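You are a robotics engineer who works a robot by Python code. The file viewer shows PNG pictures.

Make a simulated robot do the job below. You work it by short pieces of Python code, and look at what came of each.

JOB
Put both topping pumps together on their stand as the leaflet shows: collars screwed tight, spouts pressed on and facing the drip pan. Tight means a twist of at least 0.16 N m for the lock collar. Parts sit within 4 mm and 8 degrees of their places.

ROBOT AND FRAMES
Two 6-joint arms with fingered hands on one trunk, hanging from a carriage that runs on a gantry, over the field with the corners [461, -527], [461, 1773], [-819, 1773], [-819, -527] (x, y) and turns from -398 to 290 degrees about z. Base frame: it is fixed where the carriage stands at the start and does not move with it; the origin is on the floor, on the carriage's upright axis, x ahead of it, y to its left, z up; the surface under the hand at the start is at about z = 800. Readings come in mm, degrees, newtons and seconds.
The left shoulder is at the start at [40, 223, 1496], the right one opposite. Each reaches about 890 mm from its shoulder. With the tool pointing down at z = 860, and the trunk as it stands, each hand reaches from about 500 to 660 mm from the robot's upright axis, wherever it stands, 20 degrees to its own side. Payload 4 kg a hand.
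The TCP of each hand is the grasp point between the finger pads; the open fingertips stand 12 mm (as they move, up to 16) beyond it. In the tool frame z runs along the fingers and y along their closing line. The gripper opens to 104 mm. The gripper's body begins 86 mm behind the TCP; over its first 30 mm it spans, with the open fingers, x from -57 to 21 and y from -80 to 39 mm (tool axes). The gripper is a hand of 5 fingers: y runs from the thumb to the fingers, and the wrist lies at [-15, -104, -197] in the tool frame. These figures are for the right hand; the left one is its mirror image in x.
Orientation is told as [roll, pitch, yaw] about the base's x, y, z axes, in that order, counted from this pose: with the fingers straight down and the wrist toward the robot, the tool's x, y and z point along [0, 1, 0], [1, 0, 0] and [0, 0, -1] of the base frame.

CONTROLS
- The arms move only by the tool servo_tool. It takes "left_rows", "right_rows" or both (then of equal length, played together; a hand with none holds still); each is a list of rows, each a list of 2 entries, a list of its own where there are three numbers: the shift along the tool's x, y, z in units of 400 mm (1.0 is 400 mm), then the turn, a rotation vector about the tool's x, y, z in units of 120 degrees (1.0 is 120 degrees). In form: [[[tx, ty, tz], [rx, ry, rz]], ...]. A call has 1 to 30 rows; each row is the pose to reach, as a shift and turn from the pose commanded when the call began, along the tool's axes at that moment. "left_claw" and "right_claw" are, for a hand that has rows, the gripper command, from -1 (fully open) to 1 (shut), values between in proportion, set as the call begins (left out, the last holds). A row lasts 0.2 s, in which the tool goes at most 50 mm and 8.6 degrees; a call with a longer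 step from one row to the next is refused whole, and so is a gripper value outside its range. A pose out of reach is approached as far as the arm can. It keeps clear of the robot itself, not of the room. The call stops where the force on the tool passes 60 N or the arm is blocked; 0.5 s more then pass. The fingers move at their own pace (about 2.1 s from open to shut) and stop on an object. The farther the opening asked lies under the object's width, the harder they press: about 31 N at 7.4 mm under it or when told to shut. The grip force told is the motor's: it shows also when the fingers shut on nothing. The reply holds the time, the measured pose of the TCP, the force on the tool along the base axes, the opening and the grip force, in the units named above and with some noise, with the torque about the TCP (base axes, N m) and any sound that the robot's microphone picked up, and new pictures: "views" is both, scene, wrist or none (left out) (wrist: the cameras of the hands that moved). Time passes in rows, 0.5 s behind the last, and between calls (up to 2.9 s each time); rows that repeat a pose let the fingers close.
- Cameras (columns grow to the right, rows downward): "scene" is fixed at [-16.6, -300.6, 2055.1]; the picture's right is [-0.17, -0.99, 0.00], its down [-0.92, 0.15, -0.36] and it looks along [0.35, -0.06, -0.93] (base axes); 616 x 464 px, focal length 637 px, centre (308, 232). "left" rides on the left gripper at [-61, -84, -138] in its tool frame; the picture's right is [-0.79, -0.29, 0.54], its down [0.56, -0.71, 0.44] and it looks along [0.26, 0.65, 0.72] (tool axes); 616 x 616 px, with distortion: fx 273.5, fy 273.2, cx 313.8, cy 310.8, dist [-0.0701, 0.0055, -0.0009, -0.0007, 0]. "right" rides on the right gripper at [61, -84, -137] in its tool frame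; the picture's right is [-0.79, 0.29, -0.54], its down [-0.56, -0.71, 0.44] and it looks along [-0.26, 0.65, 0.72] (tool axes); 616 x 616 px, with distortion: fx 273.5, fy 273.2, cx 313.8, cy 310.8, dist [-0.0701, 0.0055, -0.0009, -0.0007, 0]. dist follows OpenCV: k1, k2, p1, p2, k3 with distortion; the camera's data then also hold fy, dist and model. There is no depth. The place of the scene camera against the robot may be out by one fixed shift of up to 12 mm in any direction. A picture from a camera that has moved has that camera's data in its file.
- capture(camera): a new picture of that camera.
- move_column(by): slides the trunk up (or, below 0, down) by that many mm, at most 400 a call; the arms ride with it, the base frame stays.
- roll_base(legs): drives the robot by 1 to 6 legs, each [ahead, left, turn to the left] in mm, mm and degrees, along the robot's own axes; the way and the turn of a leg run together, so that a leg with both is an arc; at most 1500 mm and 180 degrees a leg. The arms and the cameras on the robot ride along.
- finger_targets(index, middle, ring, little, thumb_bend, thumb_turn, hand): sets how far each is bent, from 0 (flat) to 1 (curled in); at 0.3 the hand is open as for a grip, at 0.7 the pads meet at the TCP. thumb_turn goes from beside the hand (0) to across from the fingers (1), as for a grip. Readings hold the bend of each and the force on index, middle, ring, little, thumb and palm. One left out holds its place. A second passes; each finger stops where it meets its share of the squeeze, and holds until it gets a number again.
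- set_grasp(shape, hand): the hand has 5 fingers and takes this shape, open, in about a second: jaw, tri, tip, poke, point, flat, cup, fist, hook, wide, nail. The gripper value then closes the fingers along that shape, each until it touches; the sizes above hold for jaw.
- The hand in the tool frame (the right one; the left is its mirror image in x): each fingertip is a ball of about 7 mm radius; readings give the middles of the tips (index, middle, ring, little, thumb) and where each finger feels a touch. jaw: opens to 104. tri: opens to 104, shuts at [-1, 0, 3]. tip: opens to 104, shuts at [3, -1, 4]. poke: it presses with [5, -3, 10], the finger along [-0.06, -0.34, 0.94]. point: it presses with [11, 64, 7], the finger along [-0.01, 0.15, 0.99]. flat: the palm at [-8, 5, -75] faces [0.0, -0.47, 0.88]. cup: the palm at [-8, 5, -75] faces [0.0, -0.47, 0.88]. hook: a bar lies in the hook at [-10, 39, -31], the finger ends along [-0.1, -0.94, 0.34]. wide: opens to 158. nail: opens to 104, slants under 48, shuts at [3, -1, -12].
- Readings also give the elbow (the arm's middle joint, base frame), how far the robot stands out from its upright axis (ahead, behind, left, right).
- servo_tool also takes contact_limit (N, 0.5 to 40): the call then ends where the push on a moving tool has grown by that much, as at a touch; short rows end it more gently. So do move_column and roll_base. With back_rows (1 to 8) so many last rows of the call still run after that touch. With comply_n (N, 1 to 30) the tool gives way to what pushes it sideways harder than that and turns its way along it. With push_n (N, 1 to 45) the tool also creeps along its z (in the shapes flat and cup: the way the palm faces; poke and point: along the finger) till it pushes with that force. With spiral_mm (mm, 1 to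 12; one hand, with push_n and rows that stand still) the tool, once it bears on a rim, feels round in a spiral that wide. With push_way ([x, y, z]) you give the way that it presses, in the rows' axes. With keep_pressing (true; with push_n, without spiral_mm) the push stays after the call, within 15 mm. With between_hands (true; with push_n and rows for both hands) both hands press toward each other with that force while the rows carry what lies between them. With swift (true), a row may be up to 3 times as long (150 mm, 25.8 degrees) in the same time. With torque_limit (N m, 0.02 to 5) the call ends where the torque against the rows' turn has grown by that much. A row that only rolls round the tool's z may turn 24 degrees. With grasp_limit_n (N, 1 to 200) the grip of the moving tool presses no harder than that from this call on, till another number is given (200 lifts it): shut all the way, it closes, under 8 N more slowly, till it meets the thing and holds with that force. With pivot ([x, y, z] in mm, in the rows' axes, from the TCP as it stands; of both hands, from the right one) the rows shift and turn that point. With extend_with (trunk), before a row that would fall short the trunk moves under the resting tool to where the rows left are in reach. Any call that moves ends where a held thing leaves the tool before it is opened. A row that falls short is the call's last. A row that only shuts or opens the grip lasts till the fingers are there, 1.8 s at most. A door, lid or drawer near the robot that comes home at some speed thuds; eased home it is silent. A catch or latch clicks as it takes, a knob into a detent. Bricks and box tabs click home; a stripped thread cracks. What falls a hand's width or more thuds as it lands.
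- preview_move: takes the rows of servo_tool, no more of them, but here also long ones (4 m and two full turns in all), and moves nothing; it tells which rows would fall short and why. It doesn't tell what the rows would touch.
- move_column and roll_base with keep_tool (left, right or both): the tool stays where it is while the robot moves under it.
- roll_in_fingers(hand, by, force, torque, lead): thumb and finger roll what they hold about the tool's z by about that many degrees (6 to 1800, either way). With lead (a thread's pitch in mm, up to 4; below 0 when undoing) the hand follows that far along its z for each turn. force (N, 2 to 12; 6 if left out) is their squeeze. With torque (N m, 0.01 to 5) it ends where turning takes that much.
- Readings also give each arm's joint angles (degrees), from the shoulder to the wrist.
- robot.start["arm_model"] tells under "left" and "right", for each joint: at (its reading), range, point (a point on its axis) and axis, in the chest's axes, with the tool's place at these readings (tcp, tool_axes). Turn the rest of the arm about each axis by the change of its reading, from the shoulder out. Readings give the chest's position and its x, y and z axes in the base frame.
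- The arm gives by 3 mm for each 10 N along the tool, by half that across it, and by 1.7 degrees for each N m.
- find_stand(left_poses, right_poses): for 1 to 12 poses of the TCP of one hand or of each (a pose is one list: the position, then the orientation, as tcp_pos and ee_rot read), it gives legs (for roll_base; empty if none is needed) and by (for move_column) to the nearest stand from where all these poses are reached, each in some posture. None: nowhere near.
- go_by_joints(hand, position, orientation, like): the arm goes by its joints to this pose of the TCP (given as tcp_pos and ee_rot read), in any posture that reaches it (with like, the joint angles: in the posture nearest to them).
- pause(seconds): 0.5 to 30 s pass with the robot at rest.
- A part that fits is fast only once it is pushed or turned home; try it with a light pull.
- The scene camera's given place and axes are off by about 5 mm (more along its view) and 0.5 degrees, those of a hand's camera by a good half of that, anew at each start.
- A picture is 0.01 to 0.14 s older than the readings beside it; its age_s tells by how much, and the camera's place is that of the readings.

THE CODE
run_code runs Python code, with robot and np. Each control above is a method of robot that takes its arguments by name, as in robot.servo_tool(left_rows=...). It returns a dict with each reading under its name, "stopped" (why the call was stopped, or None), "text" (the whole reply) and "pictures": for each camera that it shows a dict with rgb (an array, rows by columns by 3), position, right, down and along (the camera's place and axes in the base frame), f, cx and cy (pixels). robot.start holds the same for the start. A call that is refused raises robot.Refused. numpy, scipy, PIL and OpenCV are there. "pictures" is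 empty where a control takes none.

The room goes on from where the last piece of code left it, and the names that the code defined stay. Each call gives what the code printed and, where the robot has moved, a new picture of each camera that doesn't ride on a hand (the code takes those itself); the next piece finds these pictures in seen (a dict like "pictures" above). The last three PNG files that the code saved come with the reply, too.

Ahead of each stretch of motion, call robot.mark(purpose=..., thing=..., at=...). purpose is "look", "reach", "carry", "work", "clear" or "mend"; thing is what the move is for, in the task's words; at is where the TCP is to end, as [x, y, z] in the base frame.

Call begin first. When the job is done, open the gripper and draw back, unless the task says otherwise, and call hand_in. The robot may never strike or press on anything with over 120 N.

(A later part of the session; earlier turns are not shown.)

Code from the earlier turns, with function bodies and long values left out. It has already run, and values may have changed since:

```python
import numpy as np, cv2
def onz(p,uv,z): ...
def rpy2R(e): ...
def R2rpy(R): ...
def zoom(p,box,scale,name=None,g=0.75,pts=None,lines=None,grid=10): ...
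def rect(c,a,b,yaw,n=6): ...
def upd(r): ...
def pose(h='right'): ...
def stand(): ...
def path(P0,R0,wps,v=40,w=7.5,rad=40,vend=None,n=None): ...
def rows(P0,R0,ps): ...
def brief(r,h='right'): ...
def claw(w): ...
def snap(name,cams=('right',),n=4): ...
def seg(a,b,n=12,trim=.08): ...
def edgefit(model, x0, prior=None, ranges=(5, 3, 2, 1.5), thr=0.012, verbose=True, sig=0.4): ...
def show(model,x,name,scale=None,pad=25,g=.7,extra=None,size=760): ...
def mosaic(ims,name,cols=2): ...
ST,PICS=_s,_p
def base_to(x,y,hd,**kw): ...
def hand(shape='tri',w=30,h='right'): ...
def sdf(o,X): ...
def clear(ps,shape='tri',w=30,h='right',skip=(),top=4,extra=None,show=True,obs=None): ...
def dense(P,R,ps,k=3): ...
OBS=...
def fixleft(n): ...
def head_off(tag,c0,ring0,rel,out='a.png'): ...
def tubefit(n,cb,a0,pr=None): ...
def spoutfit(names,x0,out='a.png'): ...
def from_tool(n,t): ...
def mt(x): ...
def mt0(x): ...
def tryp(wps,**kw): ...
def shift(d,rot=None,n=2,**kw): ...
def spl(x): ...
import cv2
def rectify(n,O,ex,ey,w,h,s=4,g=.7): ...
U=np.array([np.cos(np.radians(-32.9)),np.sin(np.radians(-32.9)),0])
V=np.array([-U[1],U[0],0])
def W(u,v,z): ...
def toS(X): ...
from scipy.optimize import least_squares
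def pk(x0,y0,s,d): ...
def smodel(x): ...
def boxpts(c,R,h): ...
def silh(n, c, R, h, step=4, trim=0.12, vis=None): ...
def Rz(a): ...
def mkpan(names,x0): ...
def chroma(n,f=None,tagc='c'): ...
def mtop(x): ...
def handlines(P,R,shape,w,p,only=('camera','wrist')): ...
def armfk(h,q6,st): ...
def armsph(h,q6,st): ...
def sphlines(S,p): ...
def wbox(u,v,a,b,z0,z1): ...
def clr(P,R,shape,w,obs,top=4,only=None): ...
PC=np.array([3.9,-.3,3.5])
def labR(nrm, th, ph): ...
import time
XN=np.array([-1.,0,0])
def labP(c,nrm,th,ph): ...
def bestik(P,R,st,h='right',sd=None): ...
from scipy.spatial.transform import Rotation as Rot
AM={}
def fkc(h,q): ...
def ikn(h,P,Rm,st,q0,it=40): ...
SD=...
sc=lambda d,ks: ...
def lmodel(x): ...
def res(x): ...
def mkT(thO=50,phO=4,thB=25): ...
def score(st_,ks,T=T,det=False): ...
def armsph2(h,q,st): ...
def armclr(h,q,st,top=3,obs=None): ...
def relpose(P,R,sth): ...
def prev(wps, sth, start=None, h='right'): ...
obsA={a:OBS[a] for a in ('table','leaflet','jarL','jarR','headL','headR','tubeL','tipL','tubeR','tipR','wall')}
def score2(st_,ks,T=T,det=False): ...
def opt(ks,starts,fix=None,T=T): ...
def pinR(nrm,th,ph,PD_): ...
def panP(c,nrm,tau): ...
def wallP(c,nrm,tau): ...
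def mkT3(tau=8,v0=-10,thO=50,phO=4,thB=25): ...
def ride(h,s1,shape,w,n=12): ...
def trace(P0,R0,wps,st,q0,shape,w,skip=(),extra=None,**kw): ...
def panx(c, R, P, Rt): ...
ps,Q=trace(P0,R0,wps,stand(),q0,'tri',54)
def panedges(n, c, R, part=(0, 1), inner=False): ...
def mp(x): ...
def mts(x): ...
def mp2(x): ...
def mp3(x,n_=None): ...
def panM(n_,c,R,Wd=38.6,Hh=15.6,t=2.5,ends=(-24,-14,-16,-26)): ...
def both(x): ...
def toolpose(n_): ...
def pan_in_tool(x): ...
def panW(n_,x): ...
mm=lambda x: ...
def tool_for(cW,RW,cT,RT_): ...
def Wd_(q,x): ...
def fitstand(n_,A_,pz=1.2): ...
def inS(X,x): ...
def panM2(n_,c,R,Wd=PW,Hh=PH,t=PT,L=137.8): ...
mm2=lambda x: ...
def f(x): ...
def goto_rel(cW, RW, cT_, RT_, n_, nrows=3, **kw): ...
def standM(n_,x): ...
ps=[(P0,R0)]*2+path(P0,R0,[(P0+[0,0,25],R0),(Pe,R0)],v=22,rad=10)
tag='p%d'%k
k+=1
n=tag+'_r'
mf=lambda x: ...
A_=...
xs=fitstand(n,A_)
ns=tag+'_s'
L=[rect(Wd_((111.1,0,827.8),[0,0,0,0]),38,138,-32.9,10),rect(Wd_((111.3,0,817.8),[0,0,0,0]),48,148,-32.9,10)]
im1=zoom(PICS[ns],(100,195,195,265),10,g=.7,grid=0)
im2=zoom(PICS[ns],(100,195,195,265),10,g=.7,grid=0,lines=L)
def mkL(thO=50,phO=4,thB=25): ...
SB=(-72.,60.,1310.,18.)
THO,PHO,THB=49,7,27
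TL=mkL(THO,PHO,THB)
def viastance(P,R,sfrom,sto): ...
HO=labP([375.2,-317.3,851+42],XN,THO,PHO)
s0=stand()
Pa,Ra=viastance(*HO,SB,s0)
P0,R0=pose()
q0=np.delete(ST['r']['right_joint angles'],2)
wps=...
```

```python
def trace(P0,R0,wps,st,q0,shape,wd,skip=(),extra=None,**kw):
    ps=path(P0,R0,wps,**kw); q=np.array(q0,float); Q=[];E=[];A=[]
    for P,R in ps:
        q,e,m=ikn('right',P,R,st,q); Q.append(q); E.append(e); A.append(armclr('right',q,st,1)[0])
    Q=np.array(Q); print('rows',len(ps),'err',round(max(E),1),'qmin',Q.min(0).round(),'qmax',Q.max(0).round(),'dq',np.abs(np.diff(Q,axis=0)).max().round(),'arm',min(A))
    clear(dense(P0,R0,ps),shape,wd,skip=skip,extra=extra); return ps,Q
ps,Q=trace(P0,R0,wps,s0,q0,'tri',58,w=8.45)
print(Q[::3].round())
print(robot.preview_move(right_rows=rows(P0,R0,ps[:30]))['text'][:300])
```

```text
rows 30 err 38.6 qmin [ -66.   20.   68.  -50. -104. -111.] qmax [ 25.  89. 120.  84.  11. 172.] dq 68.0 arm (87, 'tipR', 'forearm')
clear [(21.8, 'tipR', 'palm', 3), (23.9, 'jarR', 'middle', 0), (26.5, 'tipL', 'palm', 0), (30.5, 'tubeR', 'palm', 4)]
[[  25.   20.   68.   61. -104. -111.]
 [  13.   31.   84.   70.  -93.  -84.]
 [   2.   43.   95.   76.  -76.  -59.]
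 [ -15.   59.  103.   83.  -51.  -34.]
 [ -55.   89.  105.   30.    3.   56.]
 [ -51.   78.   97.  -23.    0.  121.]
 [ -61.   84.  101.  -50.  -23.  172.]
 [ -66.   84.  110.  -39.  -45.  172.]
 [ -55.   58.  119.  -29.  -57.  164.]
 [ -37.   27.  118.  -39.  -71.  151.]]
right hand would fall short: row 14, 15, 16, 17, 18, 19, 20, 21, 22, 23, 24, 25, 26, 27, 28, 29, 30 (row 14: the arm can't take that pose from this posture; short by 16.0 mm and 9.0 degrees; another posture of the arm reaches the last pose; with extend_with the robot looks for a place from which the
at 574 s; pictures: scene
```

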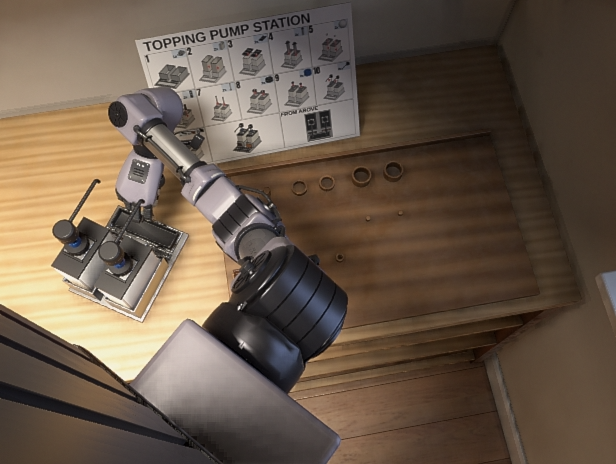

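```python
from scipy.interpolate import PchipInterpolator
def fkw(q,st,h='right'):
    Tp,TRm,Ps,As=fkc(h,np.array(q,float)); Rb=Rz(st[3]); return np.array(st[:3])+Rb@Tp,Rb@TRm
def jpath(Qs,st,v=44,w=8.3,ease=2):
    Qs=np.array(Qs,float); t=np.r_[0,np.cumsum(np.linalg.norm(np.diff(Qs,axis=0),axis=1)**.7)]; F=PchipInterpolator(t,Qs); tt=np.linspace(0,t[-1],400); PR=[fkw(q,st) for q in F(tt)]
    ds=[max(np.linalg.norm(b[0]-a[0])/v,np.degrees(np.linalg.norm(Rot.from_matrix(a[1].T@b[1]).as_rotvec()))/w) for a,b in zip(PR,PR[1:])]
    s=np.r_[0,np.cumsum(ds)]; N=int(np.ceil(s[-1]+(1 if ease else 0))); wt=np.ones(N)
    if ease: wt[0]=wt[-1]=.5
    sk=np.cumsum(wt)/wt.sum()*s[-1]; Qk=F(np.interp(sk,s,tt)); return [fkw(q,st) for q in Qk],Qk
def jcheck(P0,R0,ps,Qk,st,shape,wd,**kw):
    print('rows',len(ps),'arm',min(armclr('right',q,st,1)[0] for q in Qk)); clear(dense(P0,R0,ps),shape,wd,**kw)
qS=ikn('right',P0,R0,s0,q0)[0]; qE=ikn('right',Pa,Ra,s0,SD['Opick'])[0]; print(qS,qE)
q1=ikn('right',np.array([575,-170,915.]),rpy2R([-5,-3,125]),s0,qS)[0]; print(q1)
ps,Qk=jpath([qS,q1,qE],s0); jcheck(P0,R0,ps,Qk,s0,'tri',58)
for P,R in ps[::3]: print(P.round(),np.round(R2rpy(R)))
print(robot.preview_move(right_rows=rows(P0,R0,ps[:30]))['text'][:300])
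```

```text
[  26.4   18.5   64.6   58.6 -105.6 -115.5] [-33.4  20.5 116.5 -44.  -75.3 152.3]
[ 11.8  37.3  81.8  76.2 -88.3 -87.6]
rows 33 arm (93, 'leaflet', 'wristbody')
clear [(17.9, 'board', 'middletip', 53), (19.9, 'peg1', 'middle', 56), (25.3, 'peg2', 'middle', 66), (25.3, 'tipR', 'palm', 0)]
[540. -90. 885.] [ -9.  -5. 151.]
[ 581. -168.  917.] [ -7.  -3. 127.]
[ 528. -186.  896.] [  8.   1. 108.]
[ 493. -207.  882.] [18. 11. 89.]
[ 473. -227.  871.] [19. 22. 67.]
[ 465. -243.  863.] [14. 29. 42.]
[ 469. -258.  860.] [ 6. 28. 15.]
[ 482. -274.  865.] [  3.  21. -10.]
[ 500. -291.  882.] [  8.  10. -30.]
[ 516. -309.  913.] [ 21.   2. -48.]
[ 525. -325.  959.] [ 39.  -2. -64.]
right hand would fall short: row 25, 26, 27, 28, 29, 30 (row 25: joint 5 at its end (1 is at the shoulder); short by 5.0 mm and 138.0 degrees; another posture of the arm reaches the last pose; with extend_with the robot looks for a place from which the rows are in reach)
right fingertips at the last
at 574 s; pictures: scene
```

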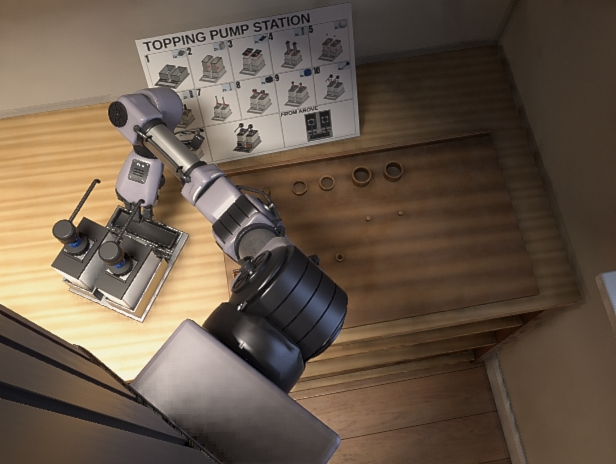

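```python
qE=ikn('right',*HO,SB,SD['Opick'])[0]
for qm in ([-8,32,118,20,-82,20],[-8,30,122,15,-85,25],[-5,35,120,30,-80,0]):
    print(qm,[ (fkw(qm,st)[0].round(),np.round(R2rpy(fkw(qm,st)[1]))) for st in (s0,SB)])
qm=np.array([-8,32,121,20,-82,20.])
q1=ikn('right',np.array([575,-170,925.]),rpy2R([-5,-3,125]),s0,qS)[0]
ps,Qk=jpath([qS,q1,qm],s0); jcheck(P0,R0,ps,Qk,s0,'tri',30)
print(robot.preview_move(right_rows=rows(P0,R0,ps[:30]))['text'][:100])
Pm,Rm=fkw(qm,SB); psb,Qb=jpath([qm,qE],SB); jcheck(Pm,Rm,psb,Qb,SB,'tip',60)
for P,R in psb[::2]: print(P.round(),np.round(R2rpy(R)))
rd=[fkw(qm,np.array(s0)*(1-t)+np.array(SB)*t) for t in np.linspace(0,1,10)]; clear(rd,'tip',104)
print([armclr('right',qm,np.array(s0)*(1-t)+np.array(SB)*t,1) for t in (0,.5,1)])
ride('left',SB,'jaw',104);
```

```text
[-8, 32, 118, 20, -82, 20] [(array([ 543., -198.,  971.]), array([-4., 10., 35.])), (array([ 442., -204.,  877.]), array([-4., 10., 10.]))]
[-8, 30, 122, 15, -85, 25] [(array([ 537., -192.,  992.]), array([-4.,  8., 30.])), (array([ 439., -196.,  897.]), array([-4.,  8.,  6.]))]
[-5, 35, 120, 30, -80, 0] [(array([ 551., -172.,  999.]), array([-7.,  7., 57.])), (array([ 460., -184.,  905.]), array([-7.,  7., 32.]))]
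rows 17 arm (91, 'leaflet', 'wristbody')
clear [(25.4, 'tipR', 'palm', 0), (28.4, 'tipL', 'palm', 0), (33.9, 'jarR', 'middle', 0), (35.2, 'tubeR', 'palm', 0)]
every row is in reach
right fingertips at the last pose, as now bent (base frame): [[547.0, -173.0, 
rows 16 arm (83, 'headR', 'wristbody')
clear [(1.4, 'labB', 'thumbtip', 31), (16.4, 'labO', 'ring', 32), (27.9, 'holdB', 'thumbtip', 27), (37.9, 'board', 'thumbtip', 26)]
[ 442. -195.  890.] [-3.  8.  8.]
[ 434. -210.  879.] [-0.  6. -8.]
[ 427. -225.  870.] [  3.   4. -24.]
[ 420. -243.  864.] [  7.   1. -39.]
[ 412. -261.  862.] [ 14.  -2. -54.]
[ 402. -280.  865.] [ 23.  -4. -68.]
[ 390. -298.  874.] [ 34.  -5. -81.]
[ 374. -314.  888.] [ 46.  -3. -93.]
clear [(33.3, 'labB', 'thumbtip', 9), (68.3, 'board', 'indextip', 9), (68.4, 'holdB', 'thumbtip', 9), (68.4, 'pan', 'indextip', 9)]
[[(156, 'tipR', 'wristbody')], [(121, 'headR', 'wristbody')], [(85, 'headR', 'wristbody')]]
clear [(35.9, 'table', 'thumbtip', 11), (130.9, 'jarL', 'index', 3), (143.4, 'wellF', 'indextip', 7), (151.9, 'plate', 'indextip', 11)]
left [392.8 314.  863.2] [(271, 'table', 'wristbody'), (214, 'table', 'elbow'), (152, 'table', 'elbow')]
at 574 s; pictures: scene
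```

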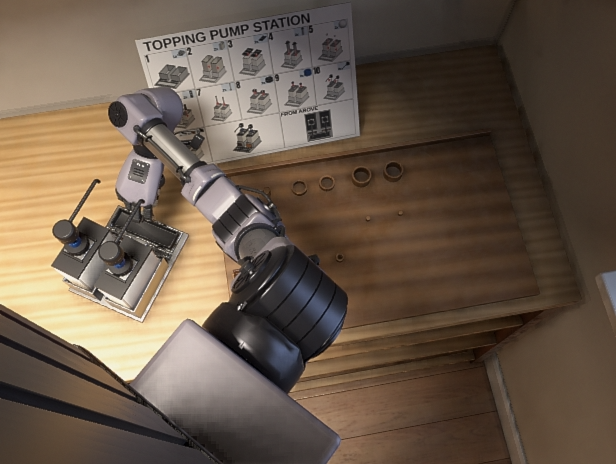

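```python
qm=np.array([-8,32,124,18,-86,22.])
Pm,Rm=fkw(qm,SB); print(Pm)
def via(qa,qb,f,dP,st):
    q=qa*(1-f)+qb*f; P,R=fkw(q,st); return ikn('right',P+dP,R,st,q)[0]
qv=via(qm,qE,.55,np.array([10,-10,45.]),SB); print(qv)
psb,Qb=jpath([qm,qv,qE],SB); jcheck(Pm,Rm,psb,Qb,SB,'tip',60)
ps,Qk=jpath([qS,q1,qm],s0); jcheck(P0,R0,ps,Qk,s0,'tri',30)
print(robot.preview_move(right_rows=rows(P0,R0,ps))['text'][:100])
ql=np.delete(ST['r']['left_joint angles'],2); print(ql)
PLf,RLf=pose('left'); print(ikn('left',PLf,RLf,(s0[0],s0[1],1310,s0[3]),ql))
# second half, previewed as seen from the present stand
al=ps[-1:]+[relpose(P,R,SB) for P,R in psb]
def rows_unwrap(P0,R0,ps):
    out=[]; pv=np.zeros(3)
    for P,R in ps:
        rv=Rot.from_matrix(R0.T@R).as_rotvec(degrees=True); a=np.linalg.norm(rv)
        if a>1e-6:
            alt=rv*(a-360)/a
            if np.linalg.norm(alt-pv)<np.linalg.norm(rv-pv): rv=alt
        pv=rv; out.append([list(R0.T@(P-P0)/400),list(rv/120)])
    return out
print(robot.preview_move(right_rows=rows_unwrap(P0,R0,ps[1::2]+al))['text'][:300])
```

```text
[ 436.7 -193.8  908.8]
[-21.7  34.9 125.8  -8.6 -87.1  97.1]
rows 16 arm (91, 'headR', 'wristbody')
clear [(21.3, 'labB', 'thumbtip', 47), (22.1, 'labO', 'thumbtip', 47), (58.3, 'holdB', 'thumbtip', 47), (58.5, 'holdO', 'thumbtip', 47)]
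rows 17 arm (91, 'leaflet', 'wristbody')
clear [(25.5, 'tipR', 'palm', 0), (28.5, 'tipL', 'palm', 0), (33.9, 'jarR', 'middle', 0), (35.3, 'tubeR', 'palm', 0)]
every row is in reach
right fingertips at the last pose, as now bent (base frame): [[542.0, -178.0, 
[ 14.9  -3.9  96.4  42.3 -85.8 -59. ]
(array([ 19. ,  -4.9, 108.1,  41.5, -97.4, -48.4]), np.float64(0.00016877924896550783), np.float64(17.565637794500333))
every row is in reach
right fingertips at the last pose, as now bent (base frame): [[538.0, -341.0, 989.0], [528.0, -345.0, 976.0], [468.0, -344.0, 1002.0], [453.0, -346.0, 993.0], [524.0, -317.0, 983.0]]
at 574 s; pictures: scene
```

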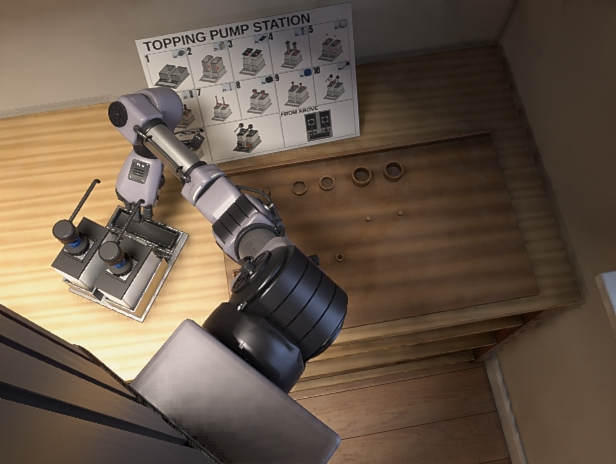

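```python
QL={a:ikn('right',*TL[a],SB,SD[a])[0] for a in TL}
def carry_q(nm_,dP=(0,0,25)):
    a,b=QL[nm_+'lift'],QL[nm_+'hov']; return a,b
pre=ps[3::4]+[ps[-1]]+[relpose(P,R,SB) for P,R in psb[3::4]]
for nm_ in 'OB':
    a,b=carry_q(nm_)
    pc,Qc=jpath([a,b],SB); jcheck(*TL[nm_+'lift'],pc,Qc,SB,'tip',50,skip=('lab'+nm_,))
    for P,R in pc[::3]: print('  ',P.round(),np.round(R2rpy(R)))
    al=pre+[relpose(*TL[nm_+'lift'],SB),relpose(*TL[nm_+'pick'],SB)]+[relpose(P,R,SB) for P,R in pc[1::2]+[TL[nm_+'place']]]
    print(len(al),robot.preview_move(right_rows=rows_unwrap(P0,R0,al))['text'][:300])
```

```text
rows 24 arm (17, 'tipR', 'wristbody')
clear [(-60.4, 'table', 'index', 41), (-24.0, 'board', 'palm', 34), (-22.5, 'labB', 'palm', 22), (-21.7, 'holdO', 'palm', 22)]
   [ 374. -317.  870.] [ 45.  -2. -94.]
   [ 391. -300.  795.] [ 23.   1. -83.]
   [ 403. -264.  745.] [  7.  11. -70.]
   [ 416. -214.  723.] [  2.  26. -53.]
   [ 433. -160.  727.] [  9.  39. -28.]
   [ 453. -109.  751.] [29. 40.  4.]
   [478. -61. 791.] [44. 28. 30.]
   [505. -19. 842.] [50.  9. 46.]
24 every row is in reach
right fingertips at the last pose, as now bent (base frame): [[517.0, 36.0, 947.0], [527.0, 34.0, 934.0], [577.0, 0.0, 960.0], [591.0, -6.0, 952.0], [515.0, 8.0, 941.0]]
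rows 21 arm (25, 'headR', 'wristbody')
clear [(-15.6, 'pan', 'index', 44), (-11.1, 'plate', 'indextip', 39), (-9.0, 'rimN', 'index', 40), (-6.0, 'table', 'indextip', 32)]
   [ 374. -240.  880.] [ 25.   3. -94.]
   [ 394. -207.  848.] [ 13.   9. -75.]
   [ 407. -175.  828.] [  8.  17. -54.]
   [ 417. -147.  819.] [  8.  24. -31.]
   [ 428. -123.  822.] [15. 27. -5.]
   [ 441. -103.  835.] [23. 22. 20.]
   [458. -86. 858.] [27. 11. 42.]
22 every row is in reach
right fingertips at the last pose, as now bent (base frame): [[503.0, -55.0, 944.0], [518.0, -59.0, 937.0], [553.0, -88.0, 984.0], [569.0, -95.0, 982.0], [503.0, -84.0, 943.0]]
at 574 s; pictures: scene
```

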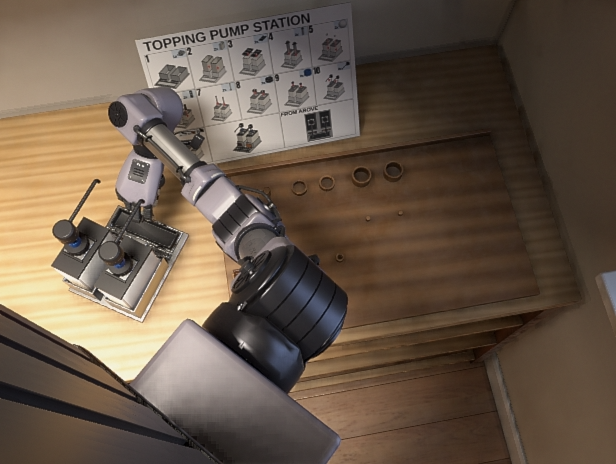

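```python
def labx(th,ph,z0=851):
    R=labR(U,th,ph); S=[]
    for b in np.linspace(-23,23,7):
        for z_ in np.linspace(814.5,859.5,6): S.append((PC+R.T@(V*b+[0,0,z_-z0]),2.2,'label'))
    return S
def plan(qa,qb,st,shape,wd,extra=None,skip=(),init=None,want=28,iters=400,verbose=True):
    C,r_,tg=hand(shape,wd); C=C[::3]; r_=r_[::3]+1
    if extra: C=np.r_[C,np.array([e[0] for e in extra])[::2]]; r_=np.r_[r_,[e[1] for e in extra][::2]]
    ob=[o for a,o in OBS.items() if not any(s in a for s in skip) and not a.startswith(('cup','big','rod','ring','rim','peg3','rwall','wall'))]
    ts=np.linspace(0,1,19); rg=AM['right']['rg']
    def cl(q):
        P,R=fkw(q,st); A,ra,_=armsph2('right',q,st); return P,R,np.r_[P+C@R.T,A[:15]],np.r_[r_,ra[:15]+5]
    def dist(X,rr,nq): return np.min([(sdf(o,X)-rr).reshape(nq,-1).min(1) for o in ob],0)
    d0=[dist(*cl(q)[2:],1)[0] for q in (qa,qb)]
    need=np.minimum(want,np.minimum(d0[0]-1+ts*150,d0[1]-1+(1-ts)*120))
    def res(x):
        Qs=np.r_[[qa],x.reshape(-1,6),[qb]]; Q=PchipInterpolator(np.linspace(0,1,len(Qs)),Qs)(ts); G=[cl(q) for q in Q]
        d=dist(np.concatenate([g[2] for g in G]),np.concatenate([g[3] for g in G]),len(Q))
        P=np.array([g[0] for g in G]); dr=np.array([np.degrees(np.linalg.norm(cv2.Rodrigues(a[1].T@b[1])[0])) for a,b in zip(G,G[1:])])
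        return np.r_[np.maximum(0,need-d)*1.,np.diff(P,axis=0).ravel()/25,dr/5,np.diff(Q,axis=0).ravel()/14,np.diff(P,2,axis=0).ravel()/8,np.maximum(0,Q[:,4]+35),np.maximum(0,rg[:,0]+8-Q).ravel(),np.maximum(0,Q-rg[:,1]+9).ravel(),np.maximum(0,5-Q[:,1])]
    x0=np.array(init if init is not None else [qa+(qb-qa)*f for f in (.25,.5,.75)]).ravel()
    s=least_squares(res,x0,max_nfev=30,diff_step=1e-3,x_scale=10); Qs=np.r_[[qa],s.x.reshape(-1,6),[qb]]
    F=PchipInterpolator(np.linspace(0,1,len(Qs)),Qs); 
    if verbose: print('cost',round(s.cost,1),'ends',np.round(d0),'viol',res(s.x)[:19].max().round(1)); print(Qs.round())
    return F(np.linspace(0,1,25))
t0=time.time()
a,b=carry_q('O')
init=[via(a,b,f,dP,SB) for f,dP in ((.25,np.array([30,-10,150.])),(.5,np.array([60,-40,180.])),(.75,np.array([60,-30,120.])))]
QO=plan(a,b,SB,'tip',50,labx(THO,PHO),skip=('labO',),init=init); print(time.time()-t0)
pc,Qc=jpath(QO,SB); jcheck(*TL['Olift'],pc,Qc,SB,'tip',50,skip=('labO',),extra=labx(THO,PHO))
for P,R in pc[::2]: print('  ',P.round(),np.round(R2rpy(R)))
al=pre+[relpose(*TL['Olift'],SB)]+[relpose(P,R,SB) for P,R in pc[::2][:20]]
print(len(al),robot.preview_move(right_rows=rows_unwrap(P0,R0,al))['text'][:300])
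```

```text
cost 45.7 ends [17.  7.] viol 0.2
[[-33.  20. 115. -45. -74. 153.]
 [-15.  28. 119. -12. -76. 104.]
 [ -4.  32. 115.  22. -71.  65.]
 [ 16.  27.  94.  55. -79.  18.]
 [ 33.  19.  58.  76. -90. -26.]]
10.340198755264282
rows 20 arm (37, 'tipR', 'forearm')
clear [(6.6, 'pan', 'label', 58), (8.7, 'slotF', 'label', 59), (15.6, 'rimB', 'label', 59), (15.8, 'rimL', 'label', 59)]
   [ 389. -309.  890.] [ 47.  -2. -92.]
   [ 444. -276.  907.] [ 38.  -2. -77.]
   [ 477. -243.  916.] [ 31.   0. -62.]
   [ 495. -209.  915.] [ 27.   3. -47.]
   [ 508. -173.  913.] [ 27.   7. -31.]
   [ 517. -136.  914.] [ 28.   9. -14.]
   [ 523. -100.  906.] [31. 12.  2.]
   [529. -68. 902.] [36. 12. 19.]
   [532. -39. 894.] [41.  7. 35.]
   [524.  -8. 876.] [48.  0. 49.]
20 every row is in reach
right fingertips at the last pose, as now bent (base frame): [[533.0, 30.0, 972.0], [544.0, 27.0, 959.0], [591.0, -9.0, 988.0], [605.0, -16.0, 980.0], [530.0, 1.0, 968.0]]
at 574 s; pictures: scene
```

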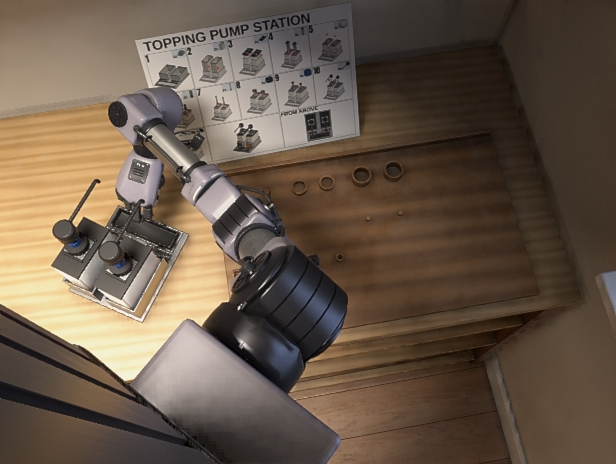

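```python
def runps(ps,width=None,**kw):
    P0,R0=pose(); rw=rows_unwrap(P0,R0,ps); t=robot.preview_move(right_rows=rw)['text']
    if 'every row is in reach' not in t or len(ps)>30: print('NOT MOVED',t[:400]); raise RuntimeError('not moved')
    if width is not None: kw['right_claw']=claw(width)
    r=upd(robot.servo_tool(right_rows=rw,**kw)); brief(r); return r
robot.mark(purpose='reach',thing='orange label (caramel)',at=[float(v) for v in HO[0]])
r=runps(ps,width=60)
r=upd(robot.set_grasp(shape='tip',hand='right')); brief(r)
r=base_to(SB[0],SB[1],SB[3])
r=upd(robot.move_column(by=float(SB[2]-stand()[2]),keep_tool='left')); brief(r); print(stand(),r['left_tcp_pos'],r['stopped'])
print(r['right_joint angles'],r['right_fingertips'])
```

```text
t=577.4 right pos [535.0, -190.1, 1003.1] rot [-4.7, 7.8, 34.7] F [-0.1, -0.6, -0.6] T [0.01, -0.04, -0.05] w 58.5 g 0.0 ff [0.0, 0.0, 0.0, 0.0, 0.1, 0.0]
   right joints allow a turn about the tool's z of : [90.0, -100.0]
t=578.3 right pos [535.1, -190.4, 1002.9] rot [-4.8, 8.0, 34.7] F [-0.4, 0.6, -0.5] T [-0.02, -0.01, -0.01] w 100.9 g 0.1 ff [0.1, 0.0, 0.0, 0.1, 0.0, 0.1]
stand [ -74.    59.9 1403.4   18.4] None
t=580.4 right pos [436.5, -191.8, 1002.8] rot [-4.8, 8.0, 10.2] F [0.9, -0.1, 0.0] T [0.0, 0.01, -0.02] w 100.9 g 0.0 ff [0.0, 0.0, 0.0, 0.0, 0.0, 0.0]
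t=582.5 right pos [437.7, -190.8, 909.0] rot [-4.8, 8.0, 10.2] F [-0.4, -0.4, -0.8] T [-0.02, -0.01, 0.0] w 100.9 g 0.1 ff [0.1, 0.0, 0.1, 0.0, 0.0, 0.1]
(-73.7, 61.3, 1310.2, 18.4) [391.2, 316.6, 957.9] None
[-7.8, 32.2, 0.0, 123.9, 18.3, -86.0, 22.2] [[10.9, 58.0, 3.3], [-10.2, -3.3, -47.5], [-26.3, -6.8, -55.6], [-41.6, -10.1, -61.9], [0.4, -59.7, 2.0]]
at 583 s; pictures: scene
```

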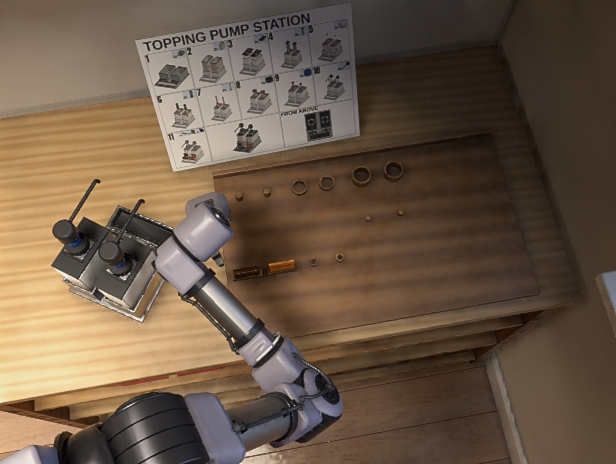

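```python
tag='p%d'%k; snap(tag,('right','left','scene')); k+=1; n=tag+'_r'
obL={a:OBS[a] for a in ('labB','labO','holdB','holdO','board')}
for w_ in (52,54,56,58,60):
    for dy in (0,-1.5):
        o=[]
        for dz in (0,5,10,15,25): o+=clr(*labP([375.2,-317.3+dy,851+dz],XN,THO,PHO),'tip',w_,obL,2)
        o=sorted(o); print(w_,dy,o[0],[a for a in o if a[1]!=o[0][1]][0])
zoom(PICS[n],(0,0,616,616),2,name='a.png',g=.7,grid=0)
```

```text
52 0 (0.5, 'labO', 'thumbtip') (1.8, 'labB', 'thumbtip')
52 -1.5 (-1.0, 'labO', 'thumbtip') (2.8, 'labB', 'thumb')
54 0 (0.9, 'labB', 'thumbtip') (1.5, 'labO', 'thumbtip')
54 -1.5 (0.0, 'labO', 'thumbtip') (2.0, 'labB', 'thumbtip')
56 0 (0.0, 'labB', 'thumbtip') (2.5, 'labO', 'thumbtip')
56 -1.5 (1.0, 'labO', 'thumbtip') (1.3, 'labB', 'thumbtip')
58 0 (-0.8, 'labB', 'thumbtip') (3.5, 'labO', 'thumbtip')
58 -1.5 (0.4, 'labB', 'thumbtip') (2.0, 'labO', 'thumbtip')
60 0 (-1.6, 'labB', 'thumbtip') (4.5, 'labO', 'thumbtip')
60 -1.5 (-0.4, 'labB', 'thumbtip') (3.0, 'labO', 'thumbtip')
at 583 s; pictures: a.png
```

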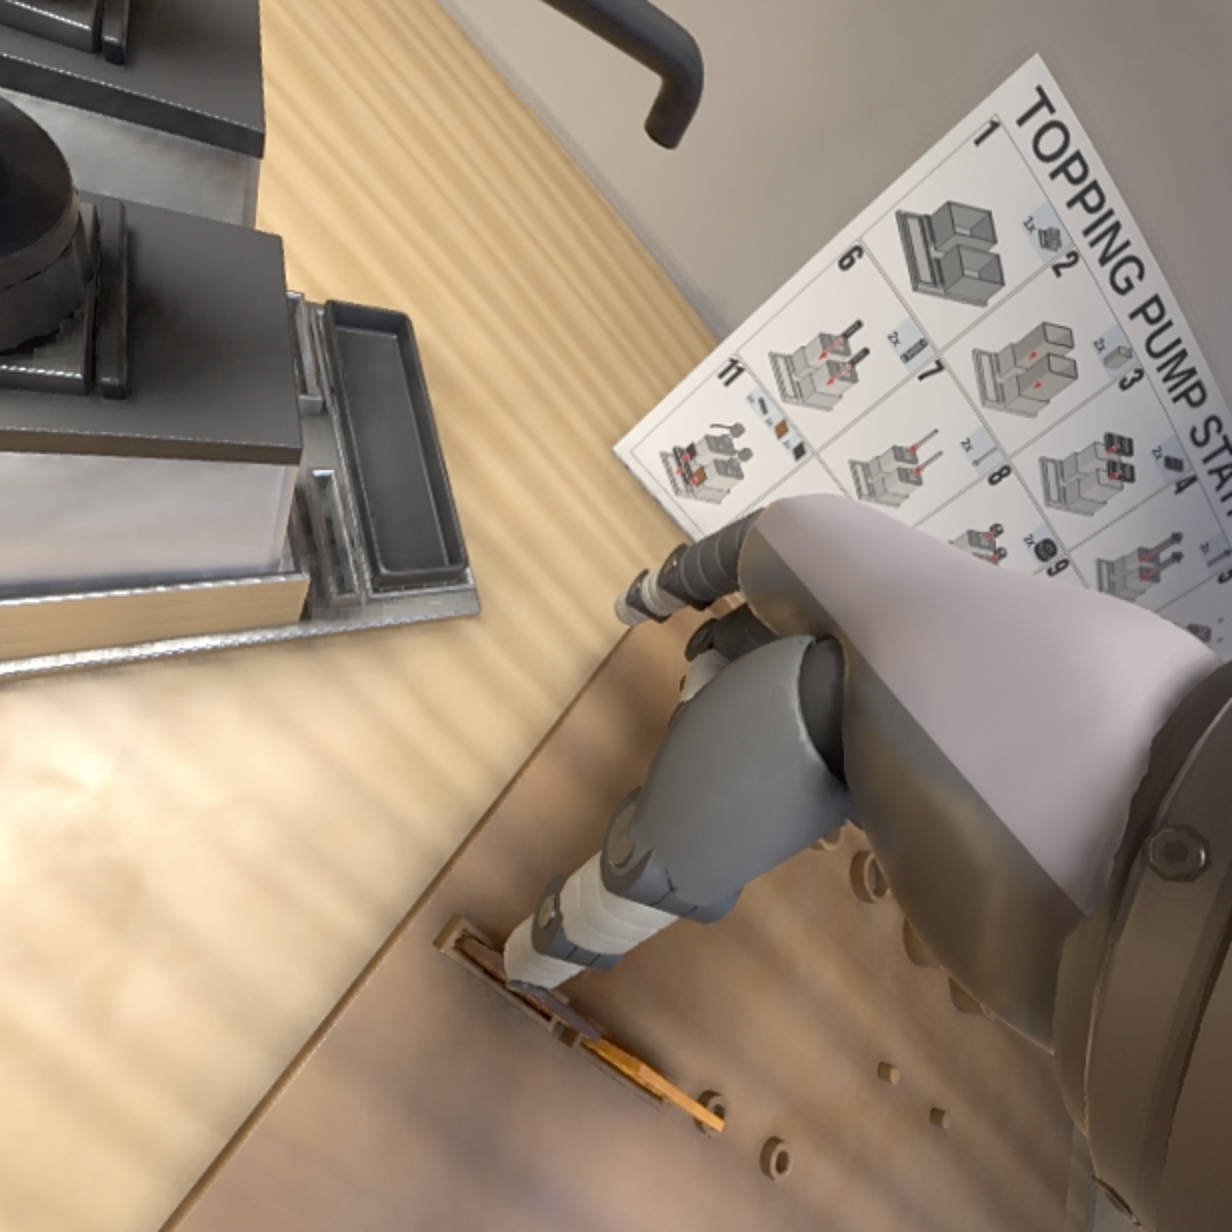

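```python
def best_clear(nm_,th,ph,z0,app):
    y_={'O':-317.3,'B':-245.5}[nm_]; best=None
    for w_ in (52,53,54,55,56,57,58,60):
        for dy in (-3,-2,-1,0,1,2,3):
            o=[]
            for s in (0,4,8,12,18): o+=clr(*labP(np.array([375.2,y_+dy,z0])+np.array(app)*s,XN,th,ph),'tip',w_,obL,1)
            if best is None or min(o)[0]>best[0][0]: best=(min(o),w_,dy)
    return best
for nm_,th,ph in (('O',49,7),('O',52,0),('O',49,-4),('B',27,0),('B',45,0),('B',52,0),('B',50,8)):
    print(nm_,th,ph,[best_clear(nm_,th,ph,z0,app) for z0,app in ((851,(0,0,1)),(851,(-.75,0,.66)),(851,(-1,0,0)),(856,(-.75,0,.66)))])
```

```text
O 49 7 [((1.0, 'labO', 'thumbtip'), 53, 0), ((1.0, 'labO', 'thumbtip'), 53, 0), ((1.0, 'labO', 'thumbtip'), 53, 0), ((1.0, 'labO', 'thumbtip'), 53, 0)]
O 52 0 [((1.6, 'labB', 'thumbtip'), 54, 0), ((1.6, 'labB', 'thumbtip'), 54, 0), ((1.6, 'labB', 'thumbtip'), 54, 0), ((1.7, 'labB', 'thumbtip'), 54, 0)]
O 49 -4 [((1.6, 'labO', 'thumbtip'), 54, 0), ((1.6, 'labO', 'thumbtip'), 54, 0), ((1.6, 'labO', 'thumbtip'), 54, 0), ((2.1, 'labB', 'thumbtip'), 55, 0)]
B 27 0 [((-0.7, 'labO', 'index'), 54, 3), ((-0.7, 'labO', 'index'), 54, 3), ((-0.7, 'labO', 'index'), 54, 3), ((-0.2, 'labO', 'index'), 55, 3)]
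B 45 0 [((0.3, 'labO', 'index'), 56, 3), ((0.3, 'labO', 'index'), 56, 3), ((0.3, 'labO', 'index'), 56, 3), ((0.4, 'labO', 'index'), 56, 3)]
B 52 0 [((0.7, 'labO', 'index'), 57, 3), ((0.7, 'labO', 'index'), 57, 3), ((0.7, 'labO', 'index'), 57, 3), ((0.7, 'labO', 'index'), 57, 3)]
B 50 8 [((1.1, 'labB', 'indextip'), 56, 2), ((1.1, 'labB', 'indextip'), 56, 2), ((1.1, 'labB', 'indextip'), 56, 2), ((2.1, 'labB', 'indextip'), 60, 3)]
at 583 s; pictures: none, as the robot has not moved
```

```python
THO,PHO,ZO=51,4,853
APP=np.array([-.75,0,.66]); st=stand()
HO=labP(np.array([375.2,-318,ZO])+APP*26,XN,THO,PHO)
P0,R0=pose(); qS=ikn('right',P0,R0,st,np.delete(ST['r']['right_joint angles'],2))[0]; qE=ikn('right',*HO,st,SD['Opick'])[0]
print(qE,ikn('right',*labP([375.2,-318,ZO],XN,THO,PHO),st,qE),ikn('right',*labP(W(77.4,46.3,ZO),U,THO,PHO),st,SD['Oplace']))
init=[via(qS,qE,f,dP,st) for f,dP in ((.25,np.array([-10,-10,40.])),(.5,np.array([-20,-10,60.])),(.75,np.array([-20,-5,45.])))]
Qp=plan(qS,qE,st,'tip',62,init=init,want=25)
pp,Qk=jpath(Qp,st); jcheck(P0,R0,pp,Qk,st,'tip',56); clear(pp[:4],'tip',100)
for P,R in pp[::2]: print('  ',P.round(),np.round(R2rpy(R)))
print(robot.preview_move(right_rows=rows_unwrap(P0,R0,pp))['text'][:100])
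```

```text
[-37.9  20.5 114.3 -45.4 -70.1 160.9] (array([-33.8,  19.7, 109.1, -45.6, -68. , 160.7]), np.float64(0.004822104248627314), np.float64(11.272239081384043)) (array([ 35. ,  18.4,  51.5,  74. , -90.3, -27.4]), np.float64(2.8594481633771867e-05), np.float64(24.656793291371002))
cost 21.9 ends [55. 16.] viol 0.2
[[ -8.  33. 124.  18. -86.  23.]
 [-20.  26. 128.  -7. -77.  53.]
 [-29.  21. 129. -26. -74.  85.]
 [-35.  19. 125. -39. -74. 121.]
 [-38.  20. 114. -45. -70. 161.]]
rows 16 arm (79, 'table', 'wristbody')
clear [(13.2, 'labO', 'thumbtip', 47), (14.2, 'labB', 'thumbtip', 46), (39.1, 'holdO', 'thumbtip', 47), (39.5, 'holdB', 'thumbtip', 47)]
clear [(39.3, 'labB', 'thumbtip', 3), (70.1, 'holdB', 'thumbtip', 3), (72.0, 'headR', 'camera', 1), (73.4, 'tipR', 'palm', 0)]
   [ 435. -193.  907.] [-5.  6.  7.]
   [ 423. -202.  904.] [-2. -1. -8.]
   [ 407. -214.  903.] [  3.  -6. -22.]
   [ 390. -227.  905.] [ 10. -10. -37.]
   [ 375. -243.  909.] [ 19. -11. -52.]
   [ 362. -264.  906.] [ 28. -11. -67.]
   [ 355. -284.  899.] [ 39.  -7. -81.]
   [ 351. -310.  877.] [ 49.  -1. -92.]
every row is in reach
right fingertips at the last pose, as now bent (base frame): [[354.0, -378.0,
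at 583 s; pictures: scene
```

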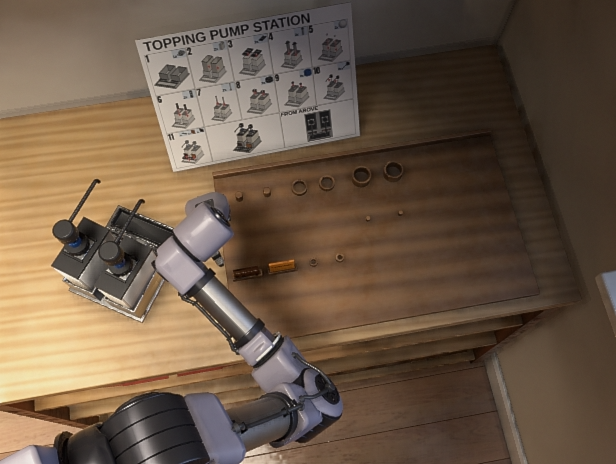

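```python
r=runps(pp,width=55.5)
tag='p%d'%k; snap(tag,('right',)); k+=1; n=tag+'_r'
print(r['right_fingertips'])
LL,LT,LH=49.4,3.3,49.2
def labbox(c,R):
    # c: centre of the top edge; R: x = text normal, y along, z up
    f=lambda a,b,z_: c+R@np.array([a*LT/2,b*LL/2,z_],float); return f
def lablines(c,R,h=38):
    f=labbox(c,R); return [seg(f(1,-1,0),f(1,1,0),14,0),seg(f(-1,-1,0),f(-1,1,0),14,0),seg(f(1,-1,0),f(1,-1,-h),12,0),seg(f(1,1,0),f(1,1,-h),12,0),seg(f(1,-1,-h),f(1,1,-h),14,0)]
RB=Rz(180)
show(lambda x:[(n,l,0) for l in lablines(np.array([375.2,-317.3,861.7]),RB)+lablines(np.array([375.2,-245.5,861.7]),RB)],0,'a.png',pad=50,size=1300,g=.6)
```

```text
t=586.1 right pos [351.2, -318.1, 868.9] rot [51.2, 1.1, -94.9] F [-0.2, 0.4, 0.3] T [0.0, 0.03, -0.02] w 54.4 g 0.1 ff [0.1, 0.0, 0.0, 0.0, 0.0, 0.1]
   right joints allow a turn about the tool's z of : [20.0, -150.0]
[[9.1, 34.0, 4.2], [-10.2, -3.3, -47.5], [-25.4, -6.6, -55.8], [-41.6, -10.1, -61.9], [0.5, -34.7, 2.8]]
at 586 s; pictures: scene, a.png
```

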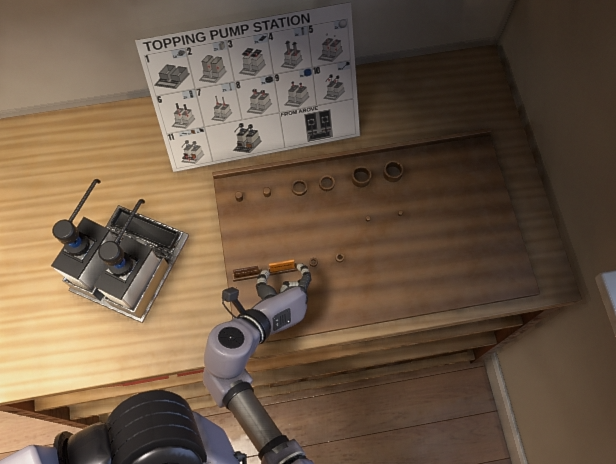

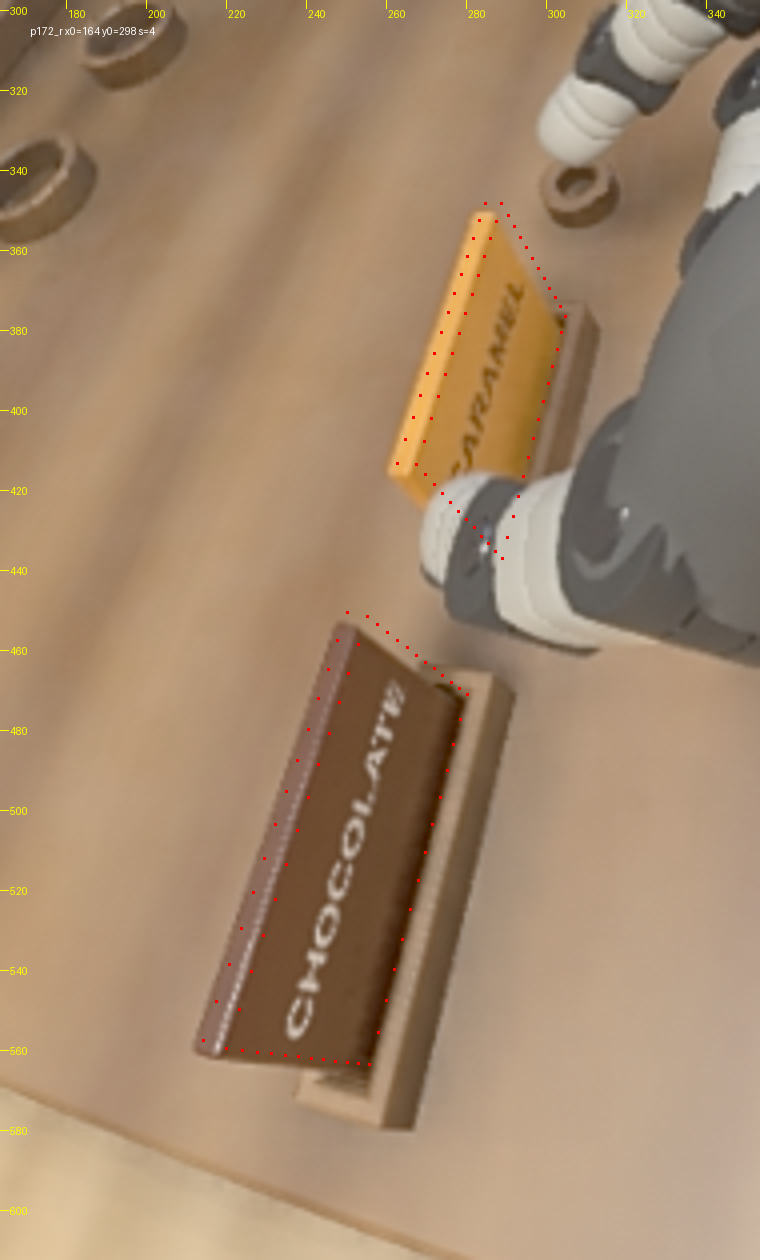

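```python
def labE(n_,c,R,L=None,t=None,h=(36,36),parts='tbnfe'):
    L=L or LL; t=t or LT; f=lambda a,b,z_: c+R@np.array([a*t/2,b*L/2,z_],float); M=[]
    if 't' in parts: M.append((n_,seg(f(1,-1,0),f(1,1,0),14,.08),0))
    if 'b' in parts: M.append((n_,seg(f(-1,-1,0),f(-1,1,0),14,.08),0))
    if 'f' in parts: M.append((n_,seg(f(1,1,-2),f(1,1,-h[1]),10,.05),0))
    if 'n' in parts: M.append((n_,seg(f(-1,-1,-1),f(-1,-1,-h[0]),8,.05),0))
    if 'e' in parts: M.append((n_,seg(f(-1,1,0),f(1,1,0),3,.25),0))
    return M
def ml(x):
    d=np.array(x[:3]); M=labE(n,np.array([375.2+x[3],-317.3+x[4],861.7])+d,RB,x[7],x[8],(11,28))+labE(n,np.array([375.2+x[5],-245.5+x[6],861.7])+d,RB,x[7],x[8],(26,24))
    g=lambda a,b,m=10:(n,seg(np.array(a)+d,np.array(b)+d,m,.08),0)
    return M+[g((368.35,-275,812.5),(368.35,-215.6,812.5),14),g((368.35,-275,823.3),(368.35,-215.6,823.3),14),g((368.35,-346.9,812.5),(368.35,-318,812.5),8),g((368.35,-215.6,823.3),(382,-215.6,823.3),6)]
xl=edgefit(ml,[.7,1.2,0,0,0,0,0,LL,LT],[2,2,1.5,.6,.6,.6,.6,.5,.4],(3,2,1.5)); show(ml,xl,'a.png',pad=15,size=1200,g=.6)
cO=np.array([375.2+xl[3],-317.3+xl[4],861.7])+xl[:3]; cB=np.array([375.2+xl[5],-245.5+xl[6],861.7])+xl[:3]; print(cO,cB)
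```

```text
fit [ 1.71  1.11 -0.64 -0.25  0.21 -0.33  0.64 49.49  3.71] sd [0.28 0.1  0.64 0.13 0.43 0.13 0.14 0.23 0.07] n 140 med 0.13 inl 0.91
[ 376.7 -316.   861.1] [ 376.6 -243.8  861.1]
at 586 s; pictures: a.png
```

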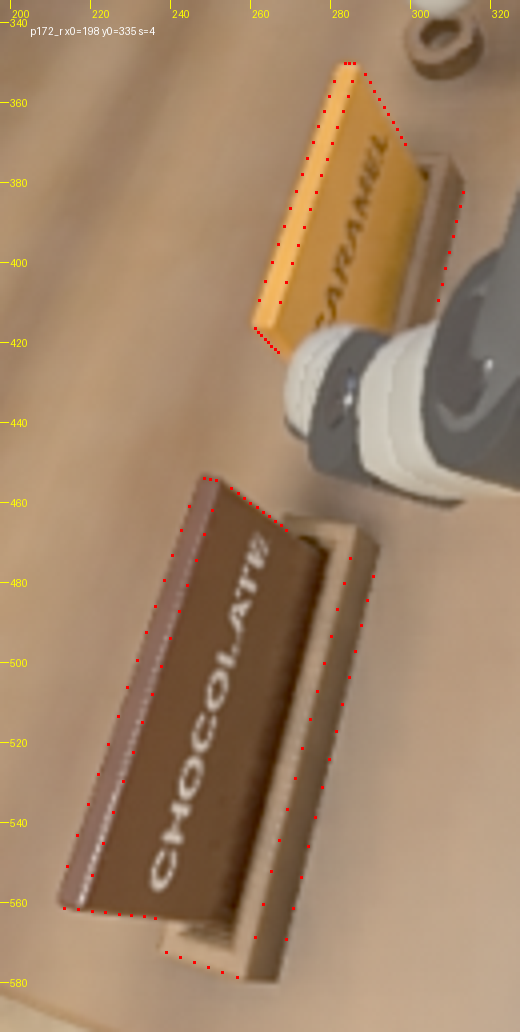

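```python
PC=np.array([4.4,-.35,3.5]); PD=np.array([8.2,62,1.2]); PD/=np.linalg.norm(PD); LT=3.7
def rel_rows(n_,poses):
    Pn,Rn=toolpose(n_); return rows_unwrap(Pn,Rn,poses)
cG=cO+[0,-.3,-8.5]
poses=[labP(cG+APP*s,XN,THO,PHO) for s in (20,13,7,3,0)]
robot.mark(purpose='reach',thing='orange label (caramel)',at=[float(v) for v in poses[-1][0]])
rws=rel_rows(n,poses); print(robot.preview_move(right_rows=rws)['text'][:40])
r=upd(robot.servo_tool(right_rows=rws,contact_limit=2)); brief(r)
tag='p%d'%k; snap(tag,('right',)); k+=1; n=tag+'_r'
def ml2(x):
    d=np.array(x[:3]); M=labE(n,np.array([375.2+x[3],-317.3+x[4],861.7])+d,RB,h=(4,12),parts='tbe')+labE(n,np.array([375.2+x[5],-245.5+x[6],861.7])+d,RB,h=(26,24),parts='tbn')
    g=lambda a,b,m=10:(n,seg(np.array(a)+d,np.array(b)+d,m,.08),0)
    return M+[g((368.35,-255,812.5),(368.35,-215.6,812.5),14),g((368.35,-215.6,823.3),(382,-215.6,823.3),6)]
xl2=edgefit(ml2,xl[:7],[1.5,1.5,1.2,.4,.4,.3,.3],(3,2,1.5)); show(ml2,xl2,'a.png',pad=25,size=1200,g=.6)
cO=np.array([375.2+xl2[3],-317.3+xl2[4],861.7])+xl2[:3]; Pn,Rn=toolpose(n)
ft=np.array(r['right_fingertips']); print('tips rel. label top centre',Pn+Rn@ft[0]-cO,Pn+Rn@ft[4]-cO)
```

```text
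every row is in reach
right fingertips a
t=587.8 right pos [368.7, -316.2, 851.1] rot [51.1, 1.1, -95.2] F [0.1, -0.1, -0.3] T [-0.01, 0.0, 0.0] w 54.4 g 0.1 ff [0.0, 0.1, 0.0, 0.0, 0.0, 0.1]
   right joints allow a turn about the tool's z of : [20.0, -170.0]
fit [0.89 1.47 1.01 0.07 0.23 0.04 0.98] sd [0.16 0.08 0.41 0.11 0.36 0.1  0.09] n 87 med 0.11 inl 0.98
tips rel. label top centre [ -1.  -35.4  -5.8] [ -1.   33.7 -10.4]
at 588 s; pictures: scene, a.png
```

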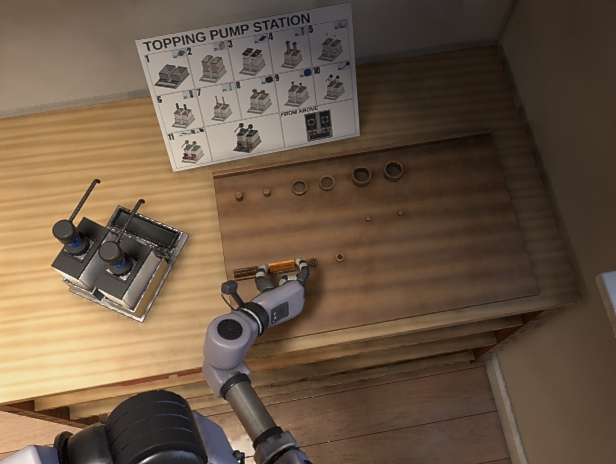

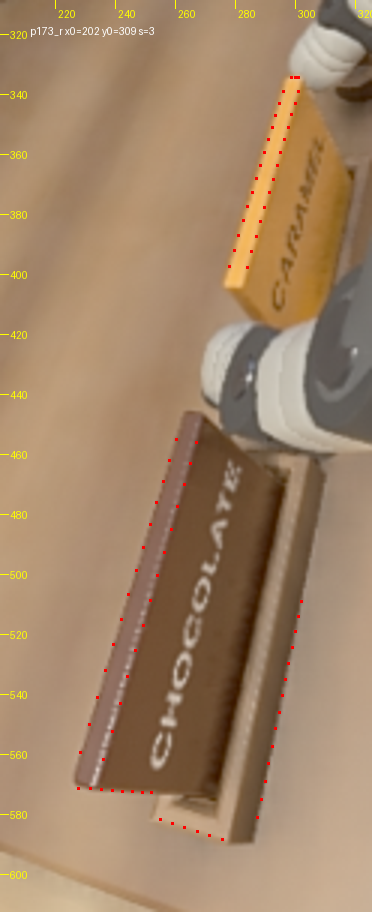

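```python
S=[(Pn+Rn@ft[0],7.3,''),(Pn+Rn@ft[4],7.3,'')]
f_=labbox(cO,RB)
L=sphlines(S,PICS[n])+[seg(f_(0,-1.6,-8),f_(0,1.6,-8),20,0),seg(f_(0,-1,0),f_(0,-1,-20),10,0),seg(f_(0,1,0),f_(0,1,-20),10,0)]
zoom(PICS[n],(250,300,350,470),7,name='a.png',g=.8,grid=10,lines=L)
```

```text
at 588 s; pictures: a.png
```

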